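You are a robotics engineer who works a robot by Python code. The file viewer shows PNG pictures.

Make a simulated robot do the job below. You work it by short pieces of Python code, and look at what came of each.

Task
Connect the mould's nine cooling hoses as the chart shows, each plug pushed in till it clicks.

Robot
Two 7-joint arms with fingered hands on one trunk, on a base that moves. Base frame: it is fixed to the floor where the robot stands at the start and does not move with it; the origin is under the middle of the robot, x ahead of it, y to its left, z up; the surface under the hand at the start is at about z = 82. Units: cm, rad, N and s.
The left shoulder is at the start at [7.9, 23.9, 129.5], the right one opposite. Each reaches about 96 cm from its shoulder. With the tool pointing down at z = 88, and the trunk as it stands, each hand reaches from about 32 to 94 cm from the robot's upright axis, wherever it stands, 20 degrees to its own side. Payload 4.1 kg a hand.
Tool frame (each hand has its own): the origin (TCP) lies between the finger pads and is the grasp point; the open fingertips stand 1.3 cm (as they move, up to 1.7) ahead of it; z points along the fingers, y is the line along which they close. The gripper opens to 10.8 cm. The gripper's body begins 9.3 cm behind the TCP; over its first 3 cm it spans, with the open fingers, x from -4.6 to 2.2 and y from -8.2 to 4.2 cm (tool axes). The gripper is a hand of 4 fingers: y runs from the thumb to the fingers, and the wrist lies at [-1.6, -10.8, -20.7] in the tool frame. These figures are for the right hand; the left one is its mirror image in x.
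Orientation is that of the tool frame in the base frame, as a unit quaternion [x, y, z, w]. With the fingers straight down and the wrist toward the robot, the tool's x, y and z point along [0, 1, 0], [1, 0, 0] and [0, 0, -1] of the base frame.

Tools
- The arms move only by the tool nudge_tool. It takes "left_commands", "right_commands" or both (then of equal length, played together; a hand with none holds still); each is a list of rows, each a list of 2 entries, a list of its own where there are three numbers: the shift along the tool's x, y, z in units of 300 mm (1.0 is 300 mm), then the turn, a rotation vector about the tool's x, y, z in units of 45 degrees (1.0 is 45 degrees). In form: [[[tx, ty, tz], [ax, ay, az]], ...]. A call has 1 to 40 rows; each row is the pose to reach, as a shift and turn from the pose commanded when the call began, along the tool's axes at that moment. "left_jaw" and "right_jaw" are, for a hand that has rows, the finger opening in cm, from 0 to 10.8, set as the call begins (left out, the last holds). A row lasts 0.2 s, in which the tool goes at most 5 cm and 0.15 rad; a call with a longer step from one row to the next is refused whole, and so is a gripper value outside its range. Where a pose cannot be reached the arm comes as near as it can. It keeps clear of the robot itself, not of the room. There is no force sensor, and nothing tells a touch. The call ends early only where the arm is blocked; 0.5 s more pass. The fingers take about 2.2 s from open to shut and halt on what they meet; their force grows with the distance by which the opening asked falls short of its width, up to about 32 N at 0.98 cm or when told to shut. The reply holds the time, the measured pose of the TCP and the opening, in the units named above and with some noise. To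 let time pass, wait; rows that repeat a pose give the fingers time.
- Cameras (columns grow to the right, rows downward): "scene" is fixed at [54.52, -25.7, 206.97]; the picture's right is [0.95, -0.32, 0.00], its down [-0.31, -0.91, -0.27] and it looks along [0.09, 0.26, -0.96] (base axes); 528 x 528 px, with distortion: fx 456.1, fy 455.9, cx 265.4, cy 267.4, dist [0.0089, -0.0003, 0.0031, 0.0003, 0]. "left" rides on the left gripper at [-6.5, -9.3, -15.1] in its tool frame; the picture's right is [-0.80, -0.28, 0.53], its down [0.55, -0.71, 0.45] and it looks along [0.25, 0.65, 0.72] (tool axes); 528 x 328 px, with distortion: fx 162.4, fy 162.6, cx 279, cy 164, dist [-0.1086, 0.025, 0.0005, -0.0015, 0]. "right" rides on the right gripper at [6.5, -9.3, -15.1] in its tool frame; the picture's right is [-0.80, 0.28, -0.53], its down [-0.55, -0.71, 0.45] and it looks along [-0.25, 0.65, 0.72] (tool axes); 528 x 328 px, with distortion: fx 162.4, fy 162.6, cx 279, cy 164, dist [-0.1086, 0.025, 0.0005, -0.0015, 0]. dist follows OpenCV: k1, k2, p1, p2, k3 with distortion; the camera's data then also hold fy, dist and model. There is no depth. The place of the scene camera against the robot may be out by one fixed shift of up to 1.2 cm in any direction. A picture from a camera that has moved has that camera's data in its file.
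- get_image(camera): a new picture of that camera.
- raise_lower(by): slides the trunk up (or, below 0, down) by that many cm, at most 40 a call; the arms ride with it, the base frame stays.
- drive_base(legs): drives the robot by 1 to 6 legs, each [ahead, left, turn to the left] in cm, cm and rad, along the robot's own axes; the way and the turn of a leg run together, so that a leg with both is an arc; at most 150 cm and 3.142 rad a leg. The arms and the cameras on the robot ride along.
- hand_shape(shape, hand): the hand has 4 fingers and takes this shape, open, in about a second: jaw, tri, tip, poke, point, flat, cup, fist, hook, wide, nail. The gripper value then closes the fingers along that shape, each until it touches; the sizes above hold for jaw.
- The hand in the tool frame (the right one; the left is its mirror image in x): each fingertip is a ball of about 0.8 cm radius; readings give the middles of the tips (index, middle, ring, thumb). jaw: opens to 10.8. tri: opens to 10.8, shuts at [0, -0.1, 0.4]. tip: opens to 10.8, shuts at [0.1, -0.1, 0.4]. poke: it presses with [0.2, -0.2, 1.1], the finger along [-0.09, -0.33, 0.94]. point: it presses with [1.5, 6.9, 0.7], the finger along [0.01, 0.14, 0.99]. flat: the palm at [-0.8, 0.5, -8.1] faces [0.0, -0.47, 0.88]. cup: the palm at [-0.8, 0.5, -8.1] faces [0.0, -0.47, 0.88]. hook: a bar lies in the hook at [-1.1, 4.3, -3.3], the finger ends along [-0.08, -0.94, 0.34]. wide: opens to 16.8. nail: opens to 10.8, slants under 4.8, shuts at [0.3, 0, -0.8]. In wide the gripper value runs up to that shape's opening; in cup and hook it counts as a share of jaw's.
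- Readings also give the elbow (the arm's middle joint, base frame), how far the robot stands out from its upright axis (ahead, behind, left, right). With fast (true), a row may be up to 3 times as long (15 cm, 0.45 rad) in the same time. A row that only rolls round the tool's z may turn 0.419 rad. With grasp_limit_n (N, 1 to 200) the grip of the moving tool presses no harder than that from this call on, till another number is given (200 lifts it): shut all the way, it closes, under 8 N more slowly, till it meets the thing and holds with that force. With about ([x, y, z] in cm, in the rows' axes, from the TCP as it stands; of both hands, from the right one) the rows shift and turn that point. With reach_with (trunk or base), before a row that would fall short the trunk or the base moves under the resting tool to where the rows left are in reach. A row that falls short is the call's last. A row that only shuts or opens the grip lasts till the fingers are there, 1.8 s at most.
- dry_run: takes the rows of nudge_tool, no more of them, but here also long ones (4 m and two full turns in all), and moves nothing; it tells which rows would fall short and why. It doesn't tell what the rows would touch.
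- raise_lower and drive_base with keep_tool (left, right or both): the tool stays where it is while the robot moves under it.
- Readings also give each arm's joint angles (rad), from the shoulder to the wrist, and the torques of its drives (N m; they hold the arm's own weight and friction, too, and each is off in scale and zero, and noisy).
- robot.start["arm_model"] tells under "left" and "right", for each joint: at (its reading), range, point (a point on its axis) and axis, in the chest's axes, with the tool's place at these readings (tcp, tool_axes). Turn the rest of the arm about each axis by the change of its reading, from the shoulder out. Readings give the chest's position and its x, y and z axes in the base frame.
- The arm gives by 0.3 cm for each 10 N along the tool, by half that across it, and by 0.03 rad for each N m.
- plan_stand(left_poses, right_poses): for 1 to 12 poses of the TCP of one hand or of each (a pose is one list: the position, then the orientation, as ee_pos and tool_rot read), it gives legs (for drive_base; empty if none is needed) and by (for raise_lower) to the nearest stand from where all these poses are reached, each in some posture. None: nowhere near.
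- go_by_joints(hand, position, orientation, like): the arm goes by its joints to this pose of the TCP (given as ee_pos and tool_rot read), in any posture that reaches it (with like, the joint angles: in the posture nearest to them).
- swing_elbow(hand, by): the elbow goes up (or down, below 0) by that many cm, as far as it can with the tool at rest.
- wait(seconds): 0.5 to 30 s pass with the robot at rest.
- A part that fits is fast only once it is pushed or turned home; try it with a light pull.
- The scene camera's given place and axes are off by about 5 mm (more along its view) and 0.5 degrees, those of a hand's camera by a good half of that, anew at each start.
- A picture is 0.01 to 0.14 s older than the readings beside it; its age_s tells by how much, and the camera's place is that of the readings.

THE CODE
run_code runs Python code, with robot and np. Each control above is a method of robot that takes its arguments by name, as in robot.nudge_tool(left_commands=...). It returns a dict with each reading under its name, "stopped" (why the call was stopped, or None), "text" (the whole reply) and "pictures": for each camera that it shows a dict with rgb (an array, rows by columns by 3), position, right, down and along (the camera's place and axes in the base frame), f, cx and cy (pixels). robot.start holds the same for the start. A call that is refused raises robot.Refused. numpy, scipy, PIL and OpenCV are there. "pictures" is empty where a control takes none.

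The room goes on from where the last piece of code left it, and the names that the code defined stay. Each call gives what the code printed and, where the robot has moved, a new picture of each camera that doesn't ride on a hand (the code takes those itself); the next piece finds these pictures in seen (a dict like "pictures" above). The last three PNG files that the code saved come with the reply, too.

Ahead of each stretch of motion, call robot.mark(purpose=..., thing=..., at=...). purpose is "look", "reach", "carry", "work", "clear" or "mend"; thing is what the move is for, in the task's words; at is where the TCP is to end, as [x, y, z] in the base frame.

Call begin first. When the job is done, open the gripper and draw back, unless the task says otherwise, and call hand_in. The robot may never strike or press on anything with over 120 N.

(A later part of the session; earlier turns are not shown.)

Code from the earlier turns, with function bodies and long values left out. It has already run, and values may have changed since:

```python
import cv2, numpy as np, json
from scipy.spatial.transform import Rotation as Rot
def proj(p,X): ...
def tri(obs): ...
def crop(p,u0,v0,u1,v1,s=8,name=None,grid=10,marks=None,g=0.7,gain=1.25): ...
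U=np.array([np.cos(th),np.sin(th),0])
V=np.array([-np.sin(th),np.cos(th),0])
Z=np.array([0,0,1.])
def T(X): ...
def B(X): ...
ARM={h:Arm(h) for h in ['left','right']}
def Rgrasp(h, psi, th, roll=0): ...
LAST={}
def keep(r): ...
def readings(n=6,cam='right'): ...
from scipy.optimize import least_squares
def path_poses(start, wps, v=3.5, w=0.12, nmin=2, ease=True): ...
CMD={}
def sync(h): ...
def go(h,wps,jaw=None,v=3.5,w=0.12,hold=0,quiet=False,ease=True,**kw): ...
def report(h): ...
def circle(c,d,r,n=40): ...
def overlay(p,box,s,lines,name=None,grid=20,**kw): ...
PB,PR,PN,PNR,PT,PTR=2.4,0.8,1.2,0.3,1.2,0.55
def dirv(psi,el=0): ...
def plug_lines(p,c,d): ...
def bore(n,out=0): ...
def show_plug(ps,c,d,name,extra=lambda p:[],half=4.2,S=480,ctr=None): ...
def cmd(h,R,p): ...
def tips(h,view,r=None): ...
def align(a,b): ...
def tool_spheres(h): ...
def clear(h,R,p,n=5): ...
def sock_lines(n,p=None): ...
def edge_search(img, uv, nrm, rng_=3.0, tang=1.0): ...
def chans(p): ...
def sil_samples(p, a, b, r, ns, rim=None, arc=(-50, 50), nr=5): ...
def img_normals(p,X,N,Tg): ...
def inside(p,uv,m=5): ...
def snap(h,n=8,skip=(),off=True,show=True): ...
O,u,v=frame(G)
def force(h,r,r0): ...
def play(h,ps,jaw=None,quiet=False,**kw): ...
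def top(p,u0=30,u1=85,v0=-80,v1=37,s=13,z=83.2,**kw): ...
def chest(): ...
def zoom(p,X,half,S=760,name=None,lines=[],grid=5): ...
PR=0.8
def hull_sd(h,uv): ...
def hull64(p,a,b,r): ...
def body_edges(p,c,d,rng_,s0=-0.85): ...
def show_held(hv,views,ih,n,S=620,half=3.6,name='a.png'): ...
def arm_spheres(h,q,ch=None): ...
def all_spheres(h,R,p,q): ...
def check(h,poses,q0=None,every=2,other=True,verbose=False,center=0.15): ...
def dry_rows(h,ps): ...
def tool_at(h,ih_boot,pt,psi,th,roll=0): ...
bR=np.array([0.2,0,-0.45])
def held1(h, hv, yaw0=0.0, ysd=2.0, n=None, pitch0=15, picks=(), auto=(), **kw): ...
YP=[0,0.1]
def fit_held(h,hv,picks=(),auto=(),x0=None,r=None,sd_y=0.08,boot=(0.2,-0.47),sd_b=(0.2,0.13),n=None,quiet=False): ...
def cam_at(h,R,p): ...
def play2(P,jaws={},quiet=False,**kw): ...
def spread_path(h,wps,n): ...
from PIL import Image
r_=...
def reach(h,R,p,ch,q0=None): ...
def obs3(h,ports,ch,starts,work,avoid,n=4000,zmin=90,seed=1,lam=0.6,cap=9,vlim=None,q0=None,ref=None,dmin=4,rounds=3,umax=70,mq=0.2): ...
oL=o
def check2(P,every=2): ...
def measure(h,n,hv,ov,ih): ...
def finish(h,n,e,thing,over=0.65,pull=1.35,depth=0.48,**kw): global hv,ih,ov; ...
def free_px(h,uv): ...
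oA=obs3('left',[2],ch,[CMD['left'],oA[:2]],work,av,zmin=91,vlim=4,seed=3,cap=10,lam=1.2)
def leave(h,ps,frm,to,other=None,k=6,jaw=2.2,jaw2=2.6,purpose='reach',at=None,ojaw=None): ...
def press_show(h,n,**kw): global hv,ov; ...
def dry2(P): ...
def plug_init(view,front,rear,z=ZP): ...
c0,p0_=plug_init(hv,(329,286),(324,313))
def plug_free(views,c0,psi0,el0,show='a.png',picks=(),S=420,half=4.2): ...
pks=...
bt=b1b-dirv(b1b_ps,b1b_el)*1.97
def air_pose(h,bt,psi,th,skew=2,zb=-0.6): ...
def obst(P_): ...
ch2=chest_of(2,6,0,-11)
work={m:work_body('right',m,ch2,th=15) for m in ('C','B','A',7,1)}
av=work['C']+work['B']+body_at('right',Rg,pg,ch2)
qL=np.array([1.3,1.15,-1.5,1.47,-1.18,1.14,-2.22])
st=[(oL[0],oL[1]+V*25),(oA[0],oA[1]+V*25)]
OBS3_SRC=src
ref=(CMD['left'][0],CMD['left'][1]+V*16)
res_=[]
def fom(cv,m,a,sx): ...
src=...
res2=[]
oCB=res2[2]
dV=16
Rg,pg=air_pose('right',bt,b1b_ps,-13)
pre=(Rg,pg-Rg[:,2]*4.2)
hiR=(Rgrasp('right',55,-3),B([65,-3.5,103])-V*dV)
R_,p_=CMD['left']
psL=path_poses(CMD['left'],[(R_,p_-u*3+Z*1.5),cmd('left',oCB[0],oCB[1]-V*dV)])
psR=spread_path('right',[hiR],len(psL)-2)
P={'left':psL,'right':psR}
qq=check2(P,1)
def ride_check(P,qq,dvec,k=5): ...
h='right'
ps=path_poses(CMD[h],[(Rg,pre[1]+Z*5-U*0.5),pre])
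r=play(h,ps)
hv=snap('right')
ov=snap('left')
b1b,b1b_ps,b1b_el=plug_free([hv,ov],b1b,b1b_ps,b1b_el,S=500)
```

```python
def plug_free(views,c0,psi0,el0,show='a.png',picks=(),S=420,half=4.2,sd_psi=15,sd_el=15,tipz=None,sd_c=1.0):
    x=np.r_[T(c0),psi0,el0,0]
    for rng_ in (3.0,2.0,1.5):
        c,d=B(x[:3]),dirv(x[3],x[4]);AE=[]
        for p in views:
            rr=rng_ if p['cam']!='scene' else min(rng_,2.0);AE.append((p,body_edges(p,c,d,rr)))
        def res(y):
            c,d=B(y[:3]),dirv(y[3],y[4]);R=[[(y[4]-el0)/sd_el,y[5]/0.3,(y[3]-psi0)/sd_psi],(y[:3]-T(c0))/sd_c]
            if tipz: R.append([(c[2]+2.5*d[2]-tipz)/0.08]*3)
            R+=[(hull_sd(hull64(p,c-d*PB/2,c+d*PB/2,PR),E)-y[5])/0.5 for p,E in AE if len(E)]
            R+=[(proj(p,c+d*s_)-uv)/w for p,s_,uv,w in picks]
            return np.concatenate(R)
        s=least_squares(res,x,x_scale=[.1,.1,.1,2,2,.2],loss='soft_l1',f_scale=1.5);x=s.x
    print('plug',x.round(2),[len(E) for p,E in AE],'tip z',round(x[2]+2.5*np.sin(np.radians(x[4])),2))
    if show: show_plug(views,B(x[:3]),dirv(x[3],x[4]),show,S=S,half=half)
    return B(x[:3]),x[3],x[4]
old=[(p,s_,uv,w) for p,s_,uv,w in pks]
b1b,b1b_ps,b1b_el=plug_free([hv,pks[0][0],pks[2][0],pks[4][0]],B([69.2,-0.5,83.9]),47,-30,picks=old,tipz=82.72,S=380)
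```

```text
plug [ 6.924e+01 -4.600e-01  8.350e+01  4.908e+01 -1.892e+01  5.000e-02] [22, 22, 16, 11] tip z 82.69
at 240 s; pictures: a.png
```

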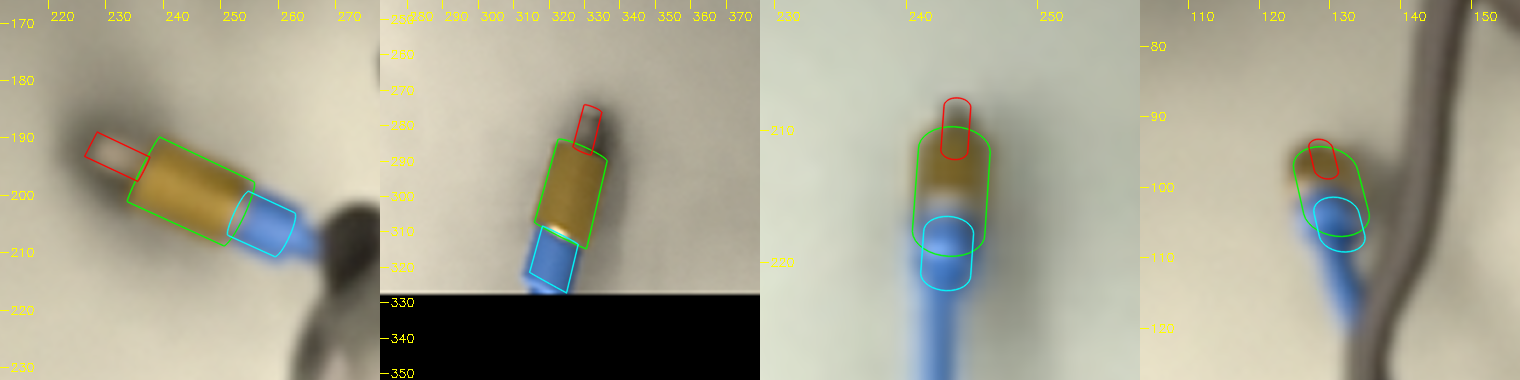

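```python
def plug_multi(views,c0,psi0,el0,show='a.png',picks=(),S=320,half=4.2,sd_psi=15,sd_el=15,tipz=None,sd_v=0.13,z=None):
    nv=len(views);x=np.r_[T(c0),psi0,el0,0,np.zeros(2*nv)]
    sc=[np.linalg.norm(proj(p,c0+np.cross(c0-p['position'],Z)/np.linalg.norm(np.cross(c0-p['position'],Z)))-proj(p,c0)) for p in views]
    def sh(y,i):
        p=views[i];w=c0-p['position'];a=np.cross(w,Z);a/=np.linalg.norm(a);b=np.cross(w,a);b/=np.linalg.norm(b);return a*y[6+2*i]+b*y[7+2*i]
    for rng_ in (3.0,2.0,1.5):
        c,d=B(x[:3]),dirv(x[3],x[4]);AE=[body_edges(p,c+sh(x,i),d,rng_ if p['cam']!='scene' else min(rng_,2.0)) for i,p in enumerate(views)]
        def res(y):
            c,d=B(y[:3]),dirv(y[3],y[4]);R=[[(y[4]-el0)/sd_el,y[5]/0.3,(y[3]-psi0)/sd_psi],y[6:]/sd_v*1.5]
            if tipz: R.append([(c[2]+2.5*d[2]-tipz)/0.12])
            if z: R.append([(c[2]-z[0])/z[1]])
            for i,p in enumerate(views):
                ci=c+sh(y,i)
                if len(AE[i]): R.append((hull_sd(hull64(p,ci-d*PB/2,ci+d*PB/2,PR),AE[i])-y[5])/0.6)
                R+=[(proj(p,ci+d*s_)-uv)/w for q_,s_,uv,w in picks if q_ is p]
            return np.concatenate(R)
        s=least_squares(res,x,x_scale=np.r_[.1,.1,.1,2,2,.2,[.1]*2*nv],loss='soft_l1',f_scale=2.0);x=s.x
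    c,d=B(x[:3]),dirv(x[3],x[4])
    print('plug',x[:6].round(2),[len(E) for E in AE],'boot',T(c-d*1.95).round(2),'tip z',round(c[2]+2.5*d[2],2),'offs',x[6:].round(2))
    if show: show_plug(views,c,d,show,S=S,half=half)
    return c,x[3],x[4]
ex=[(ov,-6.5,np.array([383.0,267.0]),2.5),(ov,2.5,np.array([402.5,237.2]),0.7),(ov,-2.6,np.array([391.8,256.0]),0.6)]
b1b,b1b_ps,b1b_el=plug_multi([hv,ov,pks[0][0],pks[2][0],pks[4][0]],B([69.2,-0.5,83.7]),47,-26,picks=old+ex[1:],tipz=82.72)
```

```text
plug [ 69.2   -0.43  83.75  46.6  -26.41  -0.14] [22, 22, 22, 16, 12] boot [68.   -1.7  84.62] tip z 82.64 offs [-0.05  0.14  0.13 -0.03 -0.05 -0.    0.05  0.02 -0.01  0.04]
at 240 s; pictures: a.png
```

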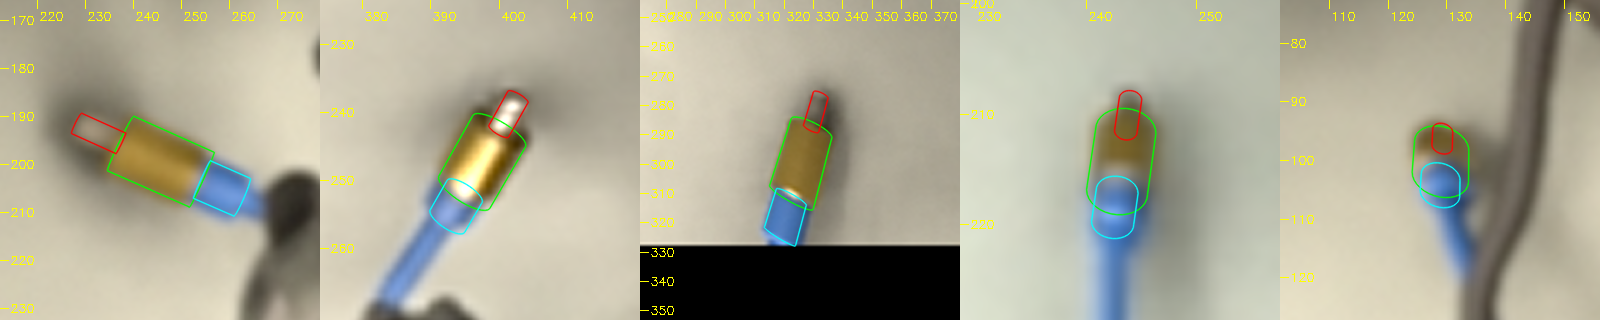

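```python
def pick_at(h,Rg,pg,c,d,thing,jaw=None,limit=12,name='a.png',purpose='reach',up=2.2):
    robot.mark(purpose=purpose,thing=thing,at=pg.round(1).tolist());r0=dict(LAST);oh='left' if h=='right' else 'right'
    r=go(h,[cmd(h,Rg,pg-Rg[:,2]*up),cmd(h,Rg,pg)],v=1.2,jaw=jaw,quiet=True);print('down F',force(h,r,r0),r[h+'_fingertips'][0],r[h+'_fingertips'][3])
    a=snap(h,n=6,off=False,show=False);print('true-aim',T(a['tool'][1]-pg).round(2));tp=tips(h,a)
    r=play(h,[CMD[h]],jaw=0,grasp_limit_n=limit,quiet=True);print('shut w',r[h+'_gripper_width'],r[h+'_fingertips'][0],r[h+'_fingertips'][3])
    b=snap(h,n=6,off=False,show=False);b2=snap(oh,n=6,off=False,show=False);box=(255,160,325,230) if h=='left' else (233,160,303,230)
    ims=[overlay(a,box,6,plug_lines(a,c,d)+[(circle(x,x-a['position'],0.7),(255,0,255)) for x in tp],gain=2.2,g=0.8),crop(b,*box,s=6,gain=2.2,g=0.8)]
    try:
        if inside(b2,proj(b2,c)[None],15)[0]: ims.append(zoom(b2,c-d,4,420)[0])
    except Exception as e_: print(e_)
    Image.fromarray(np.hstack(ims)).save(name);return b,b2
d=dirv(b1b_ps,b1b_el);bt=b1b-d*1.97
Rg,pg=air_pose('right',bt,b1b_ps,-11,zb=-0.65);check(h,[cmd(h,Rg,pg)])
b,b2=pick_at(h,Rg,pg,b1b,d,'fallen plug of the blue hose C-9',purpose='mend')
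```

```text
rows 1 margin 0.35 ik err 0.0 q end [1.83, 0.29, -2.22, 1.2, -1.51, 1.21, -1.18]
   [(2.0, ('thumbIP', 'table'), 0), (2.4, ('dip', 'table'), 0), (3.0, ('mid', 'table'), 0), (3.9, ('ring', 'table'), 0), (3.9, ('w6', 'supply'), 0), (4.2, ('mcp', 'mould'), 0), (4.2, ('pip', 'table'), 0)]
down F [-0.9 -0.3 -0.8] [0.03, 2.1, -0.86] [0.02, -2.1, -0.89]
true-aim [-0.05 -0.11  0.01]
shut w 0.54 [0.19, 1.27, -0.82] [0.17, -1.07, -0.84]
at 244 s; pictures: scene, a.png
```

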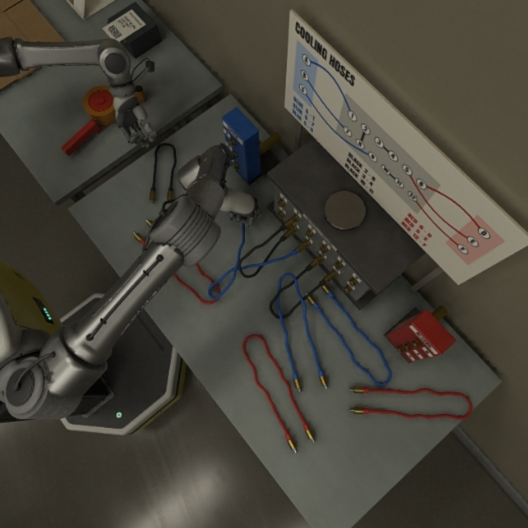

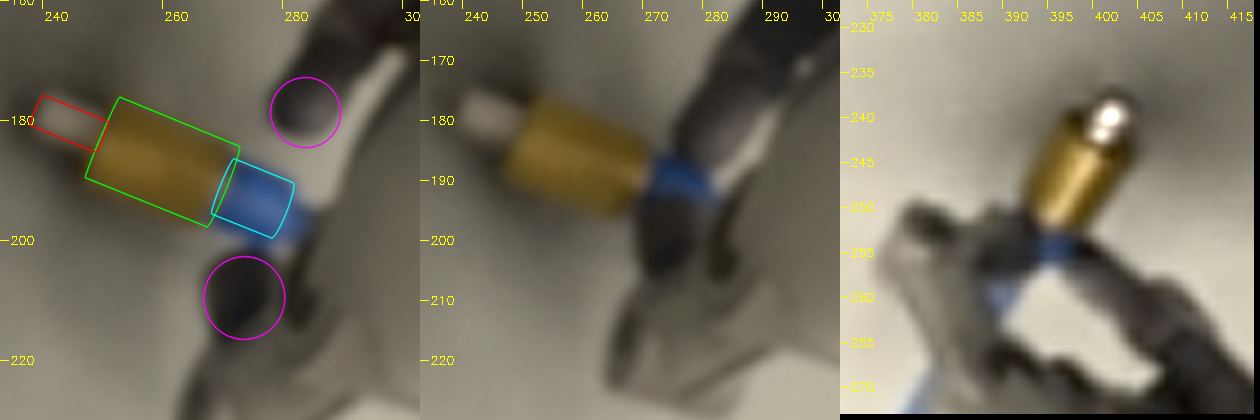

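```python
n='C'
ih=held1(h,b,yaw0=-3,ysd=4,auto=[b2],sd_b=(0.3,0.3))
R_,p_=CMD[h];Rn,pn=tool_at(h,bR,T(bore(n,6.6)),-3,15,10)
W=[tool_at(h,bR,[67.6,0.2,86.6],42,-5,0),tool_at(h,bR,[67.6,6.5,88.2],20,8,5)]
ps=path_poses(CMD[h],W,v=1.6,w=0.09);check(h,ps+path_poses(ps[-1],[(Rn,pn)]))
robot.mark(purpose='carry',thing='second plug of the blue hose C-9, to socket C',at=pn.round(1).tolist())
r=play(h,ps,jaw=0,grasp_limit_n=20)
hv=snap('right');ov=snap('left')
ih=held1(h,hv,yaw0=-3,ysd=5,auto=[ov],sd_b=(0.3,0.3))
Rt,t=hv['tool'];show_plug([hv,ov],t+Rt@ih[0],Rt@ih[1],'a.png',S=600,half=5)
```

```text
boot [ 0.29  0.06 -0.33] yaw,pitch [-5.9  6.8] bias -0.05 tip [ 4.64 -0.38  0.19] sd [0.06 0.09 0.15] skew 0.5
  res [[-1.1, 0.3, 0.5, -0.7, -0.2, -0.8], (22, 0.9), (16, 0.7)]
rows 15 margin 0.36 ik err 0.0 q end [1.76, 0.16, -1.92, 0.96, -1.46, 1.46, -0.31]
   [(2.4, ('thumbIP', 'table'), 0), (2.8, ('dip', 'table'), 0), (3.4, ('mid', 'table'), 0), (4.1, ('cam', 'supply'), 14), (4.3, ('ring', 'table'), 0), (4.3, ('w6', 'supply'), 0), (4.5, ('mcp', 'mould'), 0)]
right t 245.8 T [67.46  6.34 87.65] err [-0.02 -0.1  -0.06] [ 0.02 -0.21 -0.09] [-2. -2.  2.] w 0.36 tips [0.19, 1.27, -0.82] [0.17, -1.04, -0.8] 
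  q [1.9, 0.25, -2.14, 1.22, -1.4, 1.23, -0.62] tau [22.31, 8.8, 5.16, -4.79, 0.01, 0.19, -0.19] chest z 118.31
  right edges 42 13 mad 0.06 corr [-0.08 -0.19  0.05] [-1.   1.2  1.6] bias [ 0.49 -0.24]
  off [ 0.15 -0.19 -0.04] [-1.8 -1.7 -0.3]
  left edges 15 4 mad 0.05 corr [ 0.04  0.36 -0.12] [-0.3  2.6  0.7] bias [ 0.28 -1.  ]
  off [-0.02 -0.42  0.34] [-0.6 -0.3 -0.9]
boot [ 0.23  0.1  -0.28] yaw,pitch [-1.5 17.2] bias -0.14 tip [ 4.44 -0.01  1.02] sd [0.03 0.07 0.09] skew 0.5
  res [[-0.8, 0.1, 0.6, 0.3, 0.1, -1.2], (22, 0.4), (17, 0.6)]
at 246 s; pictures: scene, a.png
```

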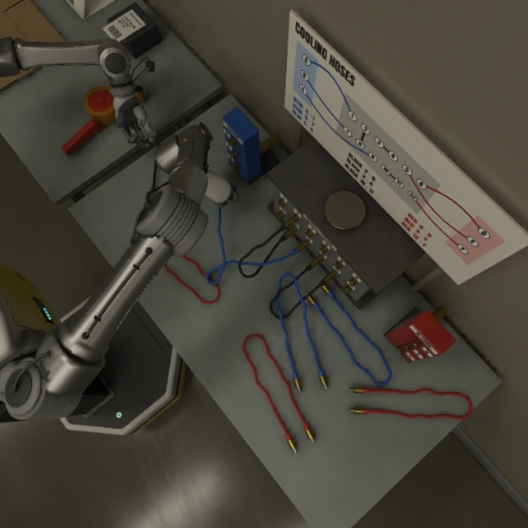

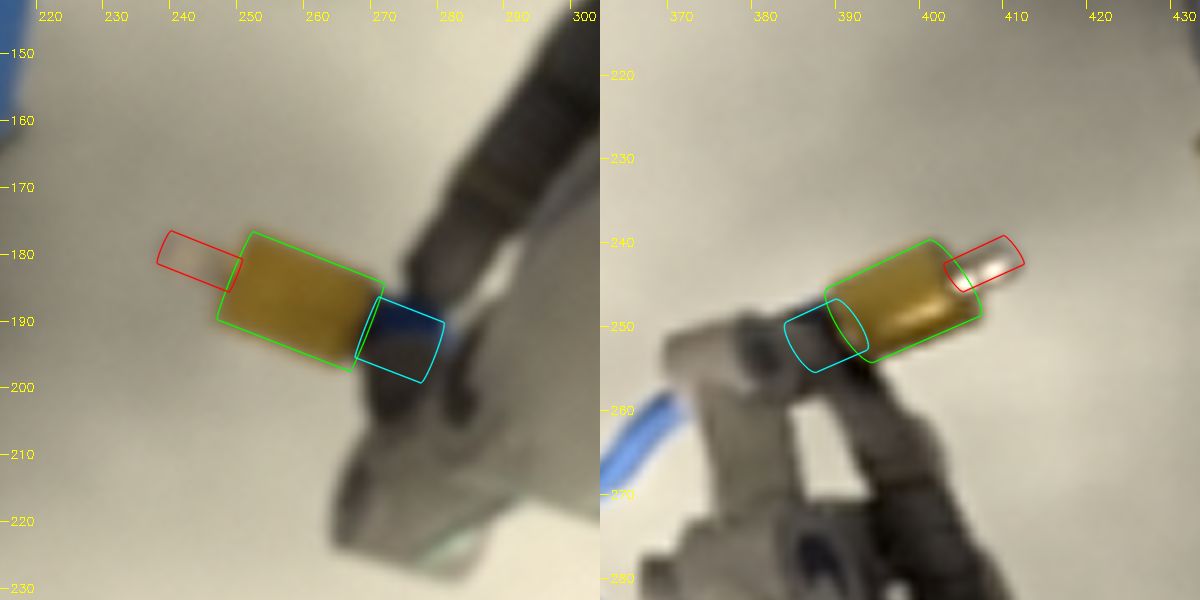

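```python
Rn,pn=tool_at(h,bR+[0,0,0.1],T(bore(n,6.4)),-1,17,10)
r=go(h,[tool_at(h,bR,[68.0,9.6,88.5],5,14,9),cmd(h,Rn,pn)],v=1.2,w=0.08)
hv=snap('right');ov=snap('left')
ih=held1(h,hv,yaw0=-2,ysd=4,n=n,auto=[ov],sd_b=(0.3,0.3))
show_held(hv,[hv,ov],ih,n,S=700,half=4.6)
e=measure(h,n,hv,ov,ih);print(e.round(2))
```

```text
right t 247.9 T [68.54 11.08 88.05] err [ 0.05 -0.18 -0.05] [ 0.04 -0.17  0.03] [ 4. -4.  1.] w 0.36 tips [0.33, 1.3, -0.69] [0.17, -1.04, -0.8] 
  q [1.85, 0.15, -2.06, 1.04, -1.35, 1.34, -0.27] tau [23.47, 9.38, 5.35, -5.07, 0.07, 0.26, -0.16] chest z 118.3
  right edges 30 13 mad 0.1 corr [-0.19  0.   -0.02] [-1.1  0.4  2. ] bias [ 0.47 -0.39]
  off [ 0.21 -0.11 -0.09] [ 4.3 -3.7 -1.7]
  left edges 15 3 mad 0.07 corr [ 0.05  0.37 -0.11] [-0.6  2.6  0.3] bias [ 0.3  -0.17]
  off [-0.03 -0.42  0.34] [-0.7  0.  -0.6]
boot [ 0.2   0.18 -0.47] yaw,pitch [-2.  14.3] bias 0.15 tip [4.46 0.03 0.62] sd [0.33 0.54 2.62] skew 3.9
  res [[0.0, -0.0, 0.0, 0.0, 0.0, 0.0]]
  tip gap,left,up [ 1.99 -0.12  0.27] dir [0.1 3.1]
   right across [-0.    0.94 -0.35] socket mid 0.23 dia 1.57 step [15. 18.] | plug mid 0.12 dia 1.79 step [0. 0.]
   left across [-0.    0.5  -0.87] socket mid 0.13 dia 1.76 step [16. 18.] | plug mid -0.07 dia 1.76 step [0. 0.]
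   direct: tip left,up [-0.16  0.48]  socket is off the model by [ 0.24 -0.01]
[ 1.99 -0.14  0.41]
at 249 s; pictures: scene, a.png
```

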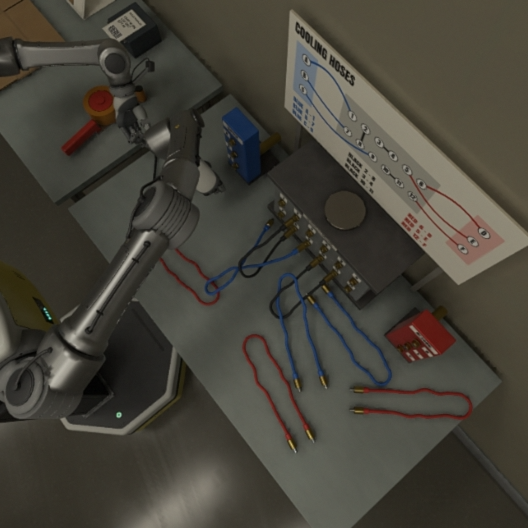

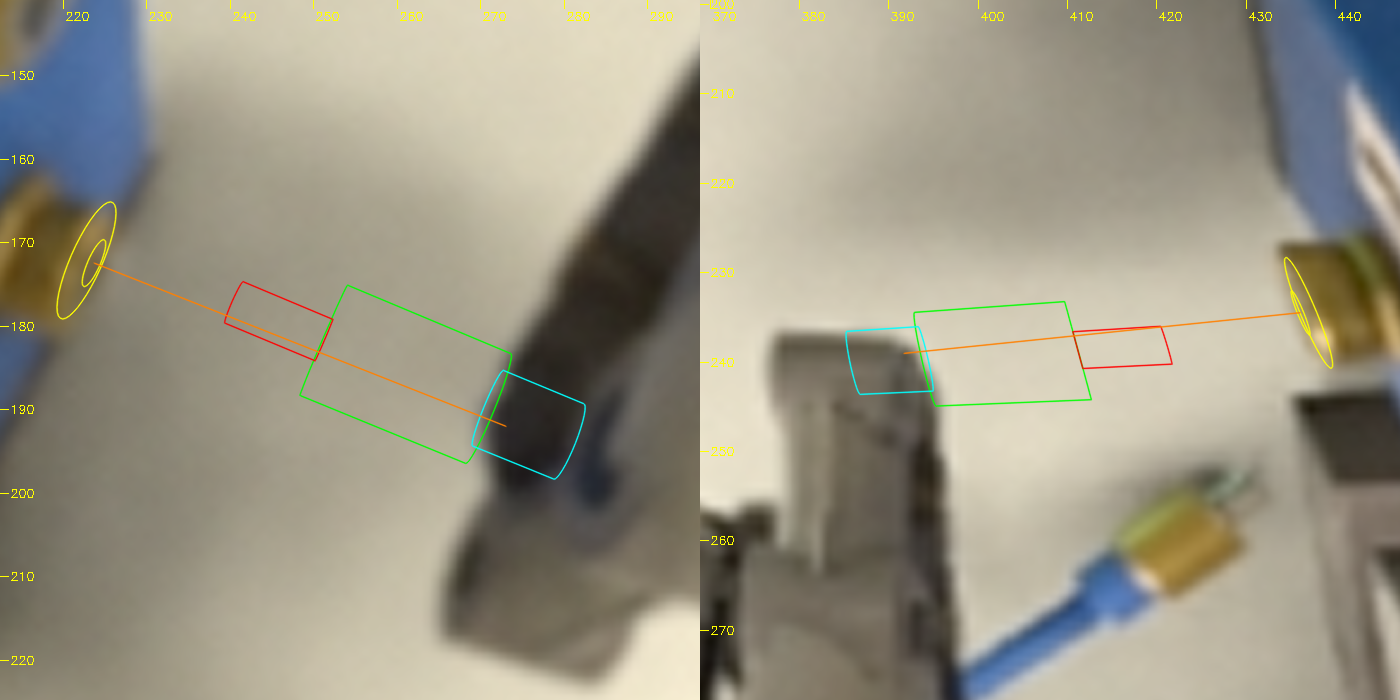

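```python
rh=dict(LAST)
sv=snap('scene')
Image.fromarray(np.hstack([crop(hv,0,0,528,328,s=1.5,gain=1.8,g=0.8),crop(ov,264,100,528,328,s=492/228,gain=1.6,g=0.8)[:492]])).save('b.png')
top(sv,42,78,-26,16,s=18,z=83.2,name='t.png',gain=1.7)
```

```text
at 249 s; pictures: b.png, t.png
```

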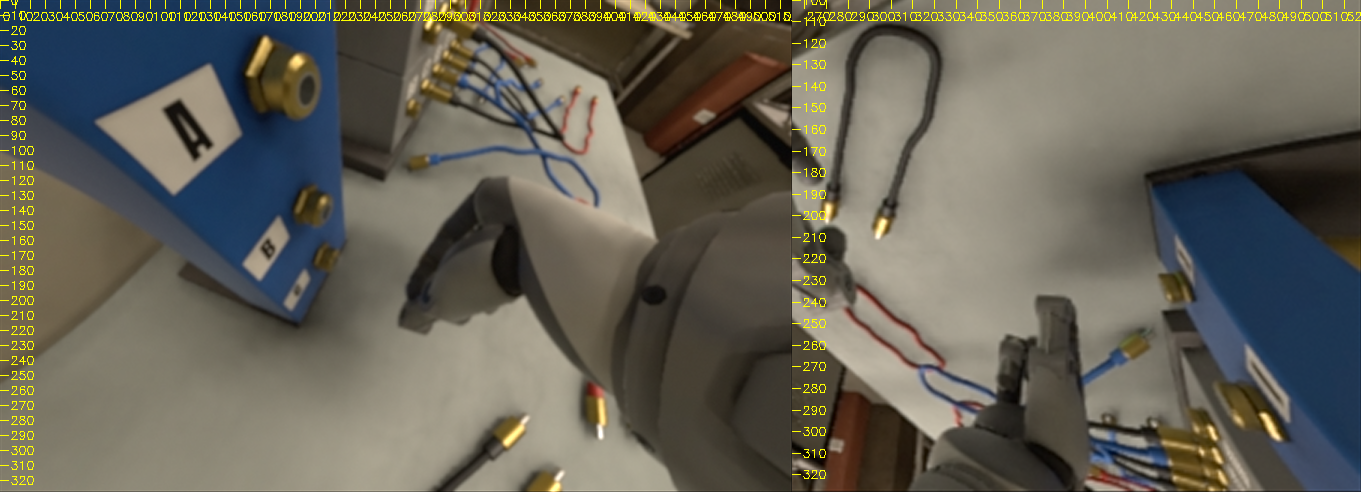

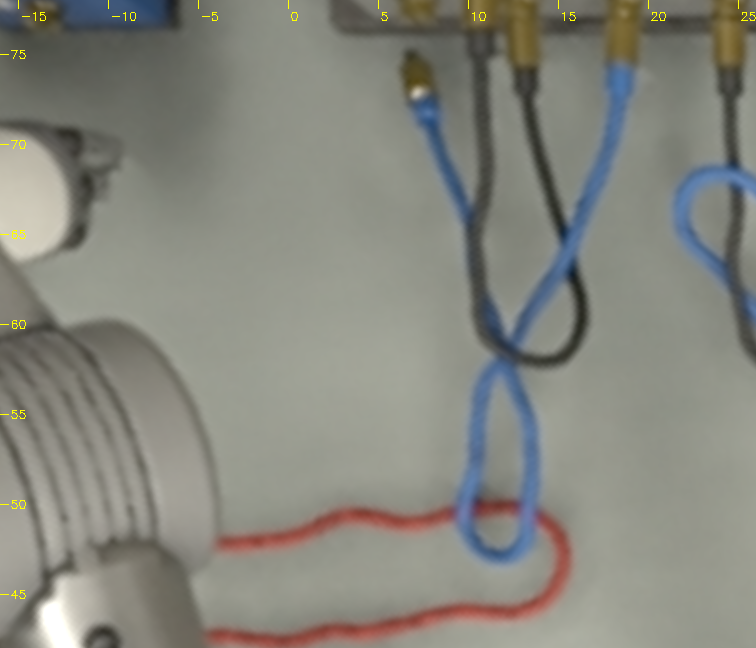

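```python
rs_=readings(12);print(rs_[-1].keys())
ta=np.array([r['right_joint torques'] for r in rs_]);print('now',ta.mean(0).round(2),'sd',ta.std(0).round(2));print('held',rh['right_joint torques'])
r_=dict(rs_[-1]);r_['right_joint torques']=ta.mean(0);print('force on hose',force('right',rh,r_));print(rs_[-1]['right_fingertips'],rs_[-1]['right_gripper_width'])
c0=tri([hv,ov,sv],[np.array([281,108.]),np.array([422.5,260.]),proj(sv,B([73.6,-7.1,83.2]))]) if 0 else B([73.4,-7.2,83.7])
b1b,b1b_ps,b1b_el=plug_multi([hv,ov,sv],c0,15,-22,tipz=82.72,S=450)
```

```text
dict_keys(['stopped', 'text', 'taken', 'pictures'])
Traceback (most recent call last):
  File "code155", line 3, in <module>
    ta=np.array([r['right_joint torques'] for r in rs_]);print('now',ta.mean(0).round(2),'sd',ta.std(0).round(2));print('held',rh['right_joint torques'])
                 ~^^^^^^^^^^^^^^^^^^^^^^^
KeyError: 'right_joint torques'
at 249 s; pictures: none, as the robot has not moved
```

```python
r=keep(robot.wait(seconds=0.5));print('now ',r['right_joint torques']);print('held',rh['right_joint torques']);print('force on hose',force('right',rh,r),r['right_fingertips'])
b1b,b1b_ps,b1b_el=plug_multi([hv,ov,sv],B([73.4,-7.2,83.7]),15,-22,tipz=82.72,S=450)
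```

```text
now  [22.17, 9.08, 4.58, -5.06, -0.02, 0.38, -0.1]
held [23.47, 9.38, 5.35, -5.07, 0.07, 0.26, -0.16]
force on hose [-0.4  0.9  2.1] [[0.32, 0.55, -0.81], [-0.88, -0.32, -6.27], [-2.63, -0.49, -7.05], [0.26, -0.31, -0.87]]
plug [ 7.314e+01 -7.360e+00  8.371e+01  1.651e+01 -2.469e+01  2.000e-02] [22, 22, 18] boot [71.44 -7.86 84.53] tip z 82.67 offs [ 0.    0.02  0.05  0.02  0.05 -0.02]
at 250 s; pictures: scene, a.png
```

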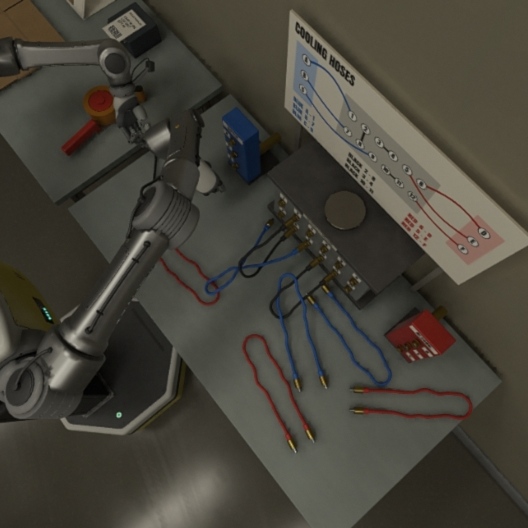

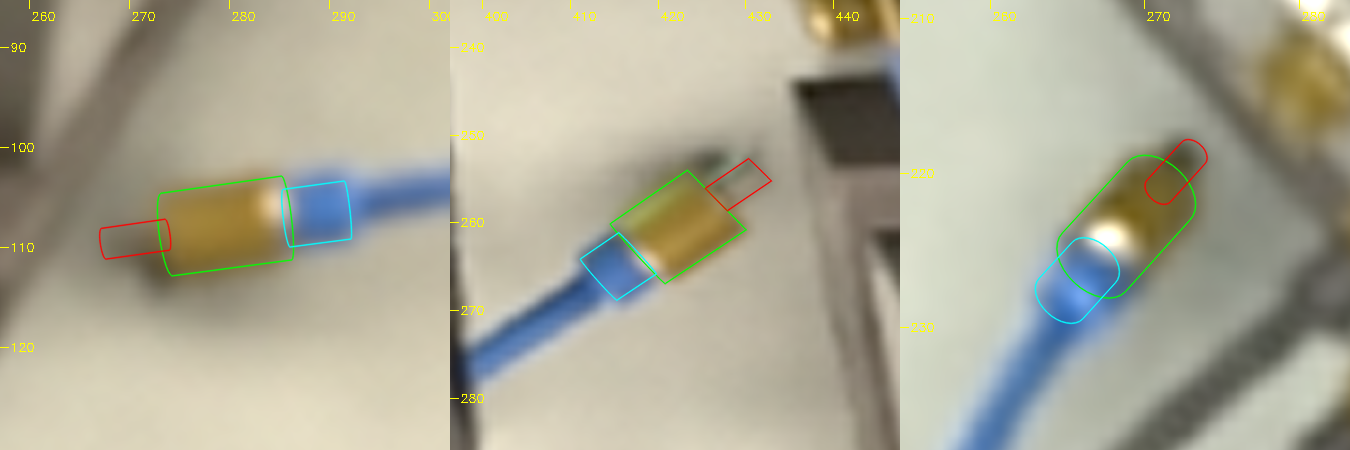

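```python
h='right';d=dirv(b1b_ps,b1b_el)
def tri_pose(h,c,psi,el,th,st=-0.9,z0=-0.35,y0=-0.1):
    R=Rgrasp(h,psi,th);return R,c+dirv(psi,el)*st-R@np.array([0,y0,z0])
Rg,pg=tri_pose(h,b1b,b1b_ps,b1b_el,0)
print(T(pg),clear(h,Rg,pg,8),reach(h,Rg,pg,chest()))
pre=(Rg,pg+Z*3.6-dirv(b1b_ps)*1.5)
print(clear(h,*pre,8))
R_,p_=CMD[h]
ps=path_poses(CMD[h],[tool_at(h,np.zeros(3),[66.5,3,90],8,10,4),cmd(h,*pre)],v=2.0,w=0.06);check(h,ps,every=1);dry_rows(h,ps)
```

```text
[72.38293161 -7.68640809 83.73727451] [(0.74, 'mcp', 's7'), (1.01, 'cam', 'supply'), (1.52, 'pip', 's7'), (1.58, 'wrist', 's7'), (1.74, 'thumbIP', 'table'), (1.75, 'dip', 'foot'), (2.54, 'mid', 'table'), (2.55, 'ring', 'h_k2')] (0.5, 1.04, 0.1, 'w6')
[(1.39, 'ring', 'h_k2'), (1.41, 'mid', 'p8'), (1.59, 'pip', 'p8'), (1.69, 'mcp', 's1'), (1.95, 'cam', 'supply'), (2.2, 'dip', 's7'), (3.03, 'wrist', 'h_k2'), (3.35, 'wrist', 's1')]
rows 13 margin 0.52 ik err 0.0 q end [1.74, 0.48, -2.03, 1.16, -1.57, 1.41, -0.86]
   [(1.6, ('mid', 'p8'), 12), (1.6, ('ring', 'h_k2'), 12), (1.7, ('mcp', 's1'), 12), (1.8, ('pip', 'p8'), 12), (1.9, ('cam', 'supply'), 12), (2.2, ('mid', 'h_k2'), 11), (2.3, ('dip', 's7'), 12)]
  dry: every row is in reach
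at 250 s; pictures: scene
```

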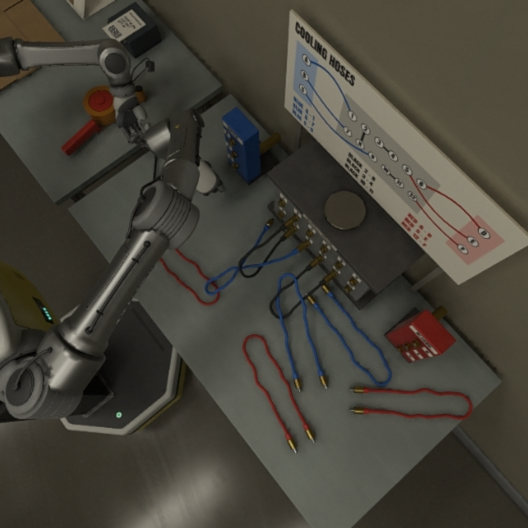

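```python
def room(h,R,p,q0=None,k=4,ch=None):
    ch=ch or chest();q,e=ARM[h].ik(ch[1].T@(p-ch[0]),ch[1].T@R,np.array(LAST[h+'_joint angles']) if q0 is None else q0,it=60,center=0.02);W={}
    for nm,c,r_ in [(n_,p+R@c,r_) for n_,c,r_ in tool_spheres(h)]+arm_spheres(h,q,ch):
        D=obst(c);D.pop('table');kk=min(D,key=D.get);W[nm,kk]=min(W.get((nm,kk),99),round(float(D[kk]-r_),1))
    return round(float(ARM[h].margin(q)),2),sorted((a,k_) for k_,a in W.items())[:k]
for psi_ in (16.5,11):
  for th_ in (0,5):
    for ro in (0,5):
        R=Rgrasp(h,psi_,th_,ro);p=b1b-d*0.9-R@np.array([0,-0.1,-0.35]);print(psi_,th_,ro,room(h,R,p))
for p_in in (25,30):
  for ro in (0,5,10):
    R=Rgrasp(h,0,p_in-3,ro);p=bore('C',1.2+0.9)-R@np.array([0,-0.1,-0.35]);print('C',p_in,ro,room(h,R,p))
```

```text
16.5 0 0 (0.43, [(0.1, ('w6', 'top')), (0.7, ('mcp', 's7')), (1.0, ('cam', 'supply')), (1.5, ('pip', 's7'))])
16.5 0 5 (0.47, [(-0.0, ('w6', 'top')), (0.8, ('mcp', 's7')), (1.3, ('wrist', 's7')), (1.5, ('pip', 'mould'))])
16.5 5 0 (0.42, [(1.0, ('w6', 'top')), (1.2, ('mcp', 's7')), (1.7, ('pip', 's7')), (1.9, ('cam', 'supply'))])
16.5 5 5 (0.45, [(0.7, ('w6', 'top')), (1.3, ('mcp', 's7')), (1.8, ('dip', 'foot')), (1.8, ('pip', 'mould'))])
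11 0 0 (0.44, [(-0.3, ('w6', 'top')), (1.0, ('mcp', 's7')), (1.4, ('cam', 'supply')), (1.6, ('wrist', 's7'))])
11 0 5 (0.47, [(-0.4, ('w6', 'top')), (1.0, ('mcp', 's7')), (1.4, ('wrist', 's7')), (1.9, ('dip', 'foot'))])
11 5 0 (0.43, [(0.4, ('w6', 'top')), (1.5, ('mcp', 's7')), (1.7, ('cam', 'supply')), (1.9, ('pip', 'p8'))])
11 5 5 (0.46, [(0.2, ('w6', 'top')), (1.5, ('mcp', 's7')), (1.9, ('pip', 'p8')), (1.9, ('wrist', 's7'))])
C 25 0 (0.39, [(2.4, ('dip', 'sC')), (2.7, ('thumbIP', 'supply')), (2.9, ('wrist', 'sB')), (3.2, ('pip', 'supply'))])
C 25 5 (0.45, [(2.4, ('dip', 'sC')), (2.7, ('thumbIP', 'supply')), (2.9, ('wrist', 'sB')), (3.1, ('cam', 'supply'))])
C 25 10 (0.51, [(2.1, ('cam', 'supply')), (2.4, ('dip', 'sC')), (2.7, ('thumbIP', 'supply')), (2.9, ('wrist', 'sB'))])
C 30 0 (0.39, [(2.4, ('dip', 'sC')), (2.8, ('thumbIP', 'sC')), (3.4, ('wrist', 'sB')), (3.5, ('pip', 'supply'))])
C 30 5 (0.45, [(2.4, ('dip', 'sC')), (2.8, ('thumbIP', 'sC')), (3.4, ('wrist', 'sB')), (3.5, ('pip', 'supply'))])
C 30 10 (0.5, [(2.4, ('dip', 'sC')), (2.8, ('thumbIP', 'sC')), (3.3, ('thenar', 'sB')), (3.4, ('cam', 'supply'))])
at 250 s; pictures: none, as the robot has not moved
```

```python
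Rg,pg=tri_pose(h,b1b,b1b_ps,b1b_el,5,z0=-0.45)
pre=(Rg,pg+Z*3.4-dirv(b1b_ps)*1.6)
robot.mark(purpose='mend',thing='fallen plug of the blue hose C-9',at=pg.round(1).tolist())
r=keep(robot.hand_shape(shape='tri',hand='right'));print(r['right_gripper_width'],r['right_fingertips'])
ps=path_poses(CMD[h],[tool_at(h,np.zeros(3),[66.5,4,90],8,10,4),cmd(h,*pre)],v=1.8,w=0.06)
r=play(h,ps,jaw=3.0,grasp_limit_n=25);print(r['right_fingertips'])
hv=snap('right');ov=snap('left')
print(room(h,Rg,pg))
tp=[pg+Rg@np.array(r['right_fingertips'][i]) for i in (0,1,3)];print([T(x).round(2) for x in tp])
L=lambda p:plug_lines(p,b1b,d)+[(circle(x,x-p['position'],0.6),(255,0,255)) for x in tp]
Image.fromarray(np.hstack([overlay(hv,(200,120,360,260),5,L(hv),gain=2.2,g=0.8),overlay(ov,(350,188,490,328),5,L(ov),gain=1.8,g=0.8)])).save('a.png')
```

```text
10.17 [[0.91, 5.88, 0.38], [-1.07, 5.71, 0.37], [-2.7, -0.67, -6.07], [-0.66, -5.53, 0.39]]
right t 254.3 T [70.54 -8.33 86.95] err [-0.11 -0.38 -0.21] [-0.16 -0.25 -0.15] [ 7. -0. -1.] w 2.91 tips [1.04, 2.33, 0.28] [-0.14, -2.36, 0.38] 
  q [1.83, 0.47, -2.19, 1.28, -1.52, 1.25, -0.72] tau [23.79, 6.14, 4.71, -4.83, -0.15, 0.49, -0.19] chest z 118.33
[[1.04, 2.33, 0.28], [-1.01, 2.27, 0.37], [-2.68, -0.72, -5.96], [-0.14, -2.36, 0.38]]
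  right edges 38 24 mad 0.16 corr [-0.06 -0.12 -0.1 ] [-2.4  1.  -1.3] bias [ 0.42 -0.47]
  off [-0.03 -0.33 -0.11] [ 8.2  2.5 -1.9]
  left edges 15 3 mad 0.04 corr [ 0.07  0.37 -0.07] [-1.   2.7 -0.4] bias [0.32 0.05]
  off [-0.04 -0.47  0.32] [-0.6  0.4  0.1]
(0.43, [(0.9, ('w6', 'top')), (1.2, ('mcp', 's7')), (1.7, ('pip', 's7')), (1.8, ('dip', 'foot'))])
[array([74.1 , -9.61, 83.45]), array([ 72.13, -10.13,  83.18]), array([71.65, -5.44, 83.25])]
at 254 s; pictures: scene, a.png
```

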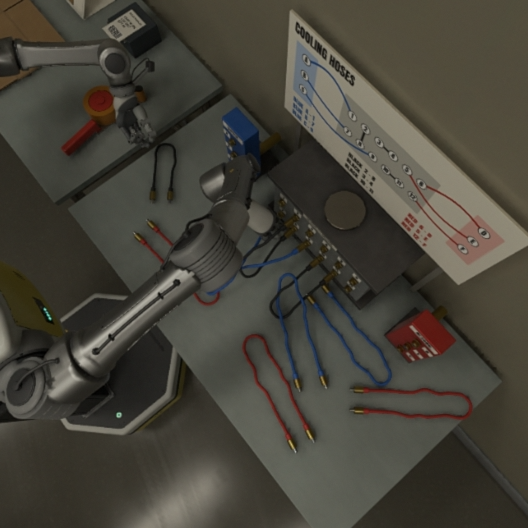

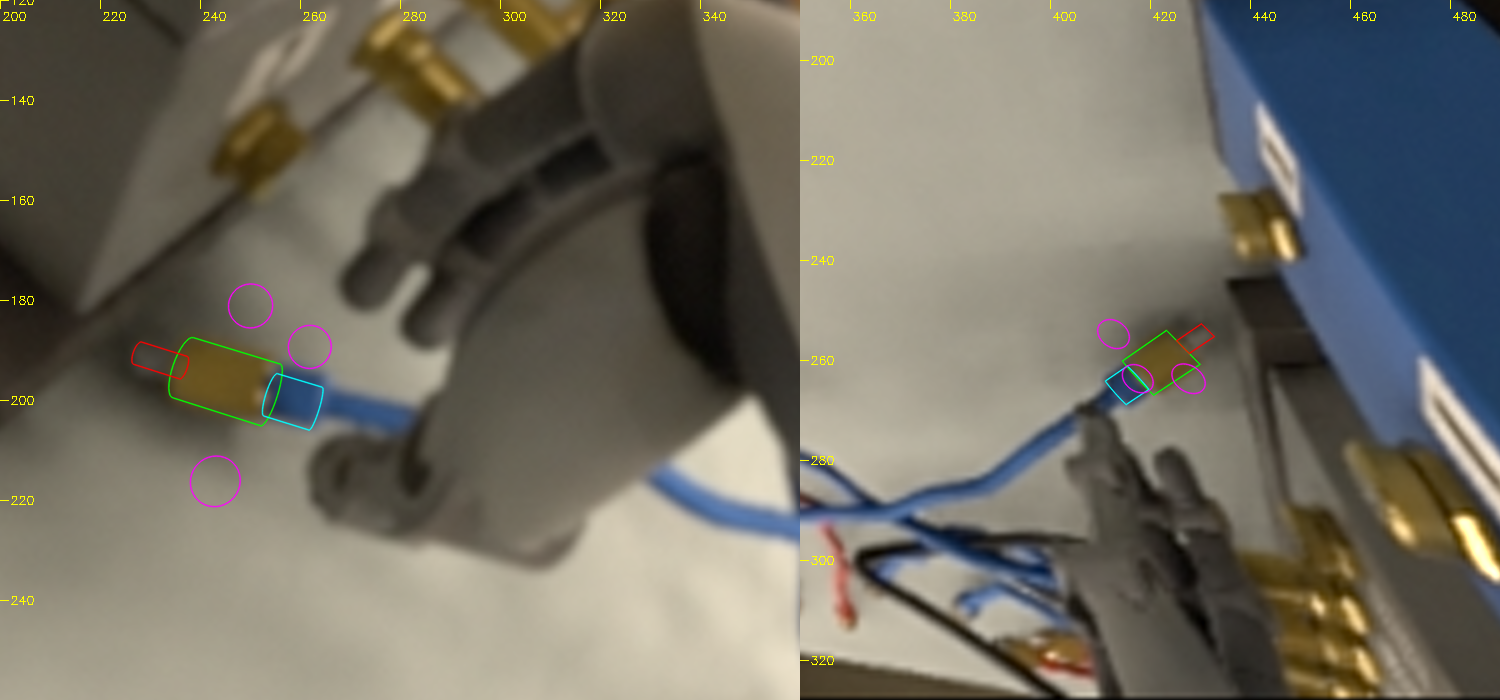

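```python
Rg,pg=tri_pose(h,b1b,b1b_ps,b1b_el,5,st=-0.85,z0=-0.42,y0=0.0)
r0=dict(LAST)
r=go(h,[cmd(h,Rg,pg+Z*1.7-dirv(b1b_ps)*0.3),cmd(h,Rg,pg)],v=1.0,quiet=True);print('down F',force(h,r,r0))
a=snap(h,n=6,off=False,show=False);print('true-aim',T(a['tool'][1]-pg).round(2))
r=play(h,[CMD[h]],jaw=0,grasp_limit_n=16,quiet=True);print('w',r['right_gripper_width'],r['right_fingertips'],force(h,r,r0))
hv=snap('right',off=False);ov=snap('left',off=False)
Image.fromarray(np.hstack([overlay(a,(225,150,315,240),6,plug_lines(a,b1b,d),gain=2.4,g=0.8),crop(hv,225,150,315,240,s=6,gain=2.4,g=0.8),crop(ov,380,220,470,310,s=6,gain=1.8,g=0.8)])).save('a.png')
```

```text
down F [ 1.1 -0.9  0.1]
true-aim [-0.01  0.1   0.07]
w 1.31 [[0.88, 1.44, 0.35], [-1.02, 1.26, 0.43], [-2.72, -0.76, -6.63], [0.11, -1.13, 0.19]] [ 1.2 -0.8 -0.8]
  right edges 7 16 mad 0.14 corr [ 0.14 -0.2   0.04] [-1.5 -0.2 -3.1] bias [ 0.19 -0.55]
  left edges 15 5 mad 0.07 corr [ 0.05  0.36 -0.13] [-0.6  1.7  0.6] bias [ 0.33 -0.65]
at 258 s; pictures: scene, a.png
```

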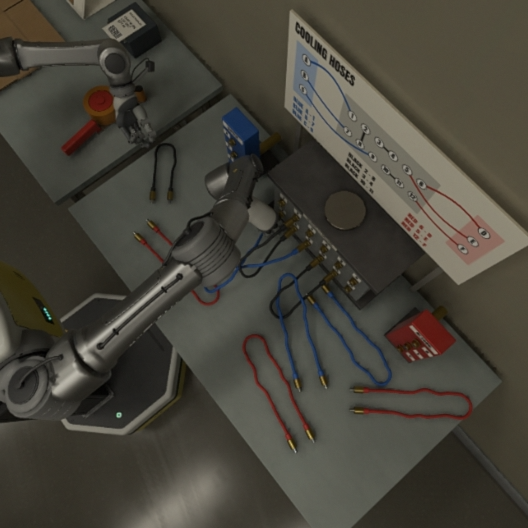

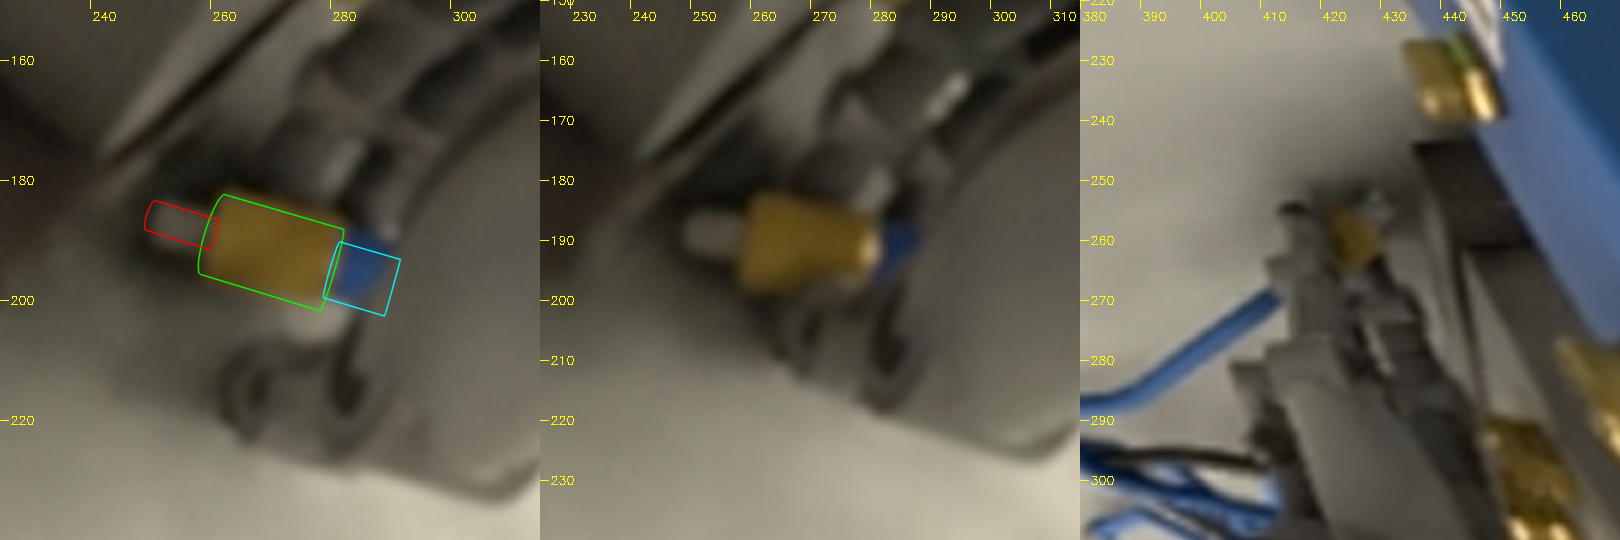

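```python
S0=[-0.85]
def body_edges(p,c,d,rng_,s0=None):
    X,N,Tg=sil_samples(p,c+d*(S0[0] if s0 is None else s0),c+d*0.9,PR,7,rim=(c+d*PB/2,PR),arc=(-42,42),nr=8)
    uv,nr=img_normals(p,X,N,Tg);off,st,vi,vo=edge_search(chans(p)['s'],uv,nr,rng_,tang=0.6)
    ok=inside(p,uv)&(st>1.5)&(vo<0.45*vi)&(vi>6)
    return (uv+nr*off[:,None])[ok]
def held3(h,hv,ov,n=None,x0=None,picks=(),ysd=5,show=True,S=650,half=4.2,pitch=None):
    sx=1 if h=='right' else -1;S0[0]=0.15
    x0=np.array(x0 if x0 is not None else fit_held.x);YP[:]=[x0[3],np.radians(ysd)]
    ih=fit_held(h,hv,picks,auto=[hv]+([ov] if ov is not None else []),x0=x0,n=n,boot=(sx*x0[0],x0[2]),sd_b=(0.25,0.3),sd_y=0.25);S0[0]=-0.85
    if show:
        Rt,t=hv['tool'];c,d=t+Rt@ih[0],Rt@ih[1]
        def ex(p):
            L=sock_lines(n) if n is not None else []
            for q_,E in fit_held.AE:
                if q_ is p: L+=[(np.array([e-0.15,e+0.15]),(255,0,255)) for e in E]
            return L
        show_plug([hv]+([ov] if ov is not None else []),c,d,'a.png',extra=ex,S=S,ctr=c+d*1.2,half=half)
    return ih
X0=np.array([-0.9,0.35,-0.95,np.radians(-11),np.radians(28),0])
ih=held3(h,hv,None,x0=X0,show=False)
def tool_for(h,ih,tip,psi,el=0,roll=0):
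    # tool pose that puts the held plug's tip at 'tip' with this heading and elevation; roll lifts the wrist
    sx=1 if h=='right' else -1;d=dirv(psi,el);pin_=np.degrees(np.arcsin(ih[1][2]));R=Rgrasp(h,psi,pin_+el,0);R=align(R@ih[1],d)@R
    R=Rot.from_rotvec(d*np.radians(roll*sx)).as_matrix()@R;return R,tip-R@(ih[0]+ih[1]*2.5)
W=[(CMD[h][0],CMD[h][1]+Z*1.2-U*1.2),cmd(h,*tool_for(h,ih,B([72.0,-2.5,85.5]),22,-12,0)),cmd(h,*tool_for(h,ih,B([72.3,6,87.2]),10,-4,3))]
ps=path_poses(CMD[h],W,v=1.7,w=0.09);check(h,ps,every=1);dry_rows(h,ps)
print(room(h,*tool_for(h,ih,bore('C',2),0,0,4)),room(h,*tool_for(h,ih,bore('C',-1.3),0,0,4)))
```

```text
boot [-0.78  0.27 -1.11] yaw,pitch [-14.3  17.2] bias 0.38 tip [ 3.29 -0.77  0.19] sd [0.08 0.29 0.59] skew 16.7
  res [[0.3, 0.5, -0.5, -0.7, 0.1, 0.9], (19, 1.0)]
rows 12 margin 0.4 ik err 0.0 q end [1.73, 0.16, -1.97, 0.93, -1.49, 1.55, -0.38]
   [(1.4, ('pip', 's7'), 0), (1.5, ('cam', 'sA'), 6), (1.6, ('mcp', 's7'), 0), (1.7, ('cam', 'supply'), 0), (1.7, ('w6', 'top'), 0), (2.1, ('thumbIP', 'table'), 0), (2.3, ('dip', 'foot'), 0)]
  dry: every row is in reach
(0.39, [(2.8, ('cam', 'supply')), (3.2, ('w6', 'supply')), (4.1, ('bracket', 'supply')), (4.5, ('thumbIP', 'sC'))]) (0.29, [(1.6, ('w6', 'supply')), (1.8, ('thumbIP', 'supply')), (1.9, ('cam', 'supply')), (2.1, ('thenar', 'supply'))])
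at 258 s; pictures: scene
```

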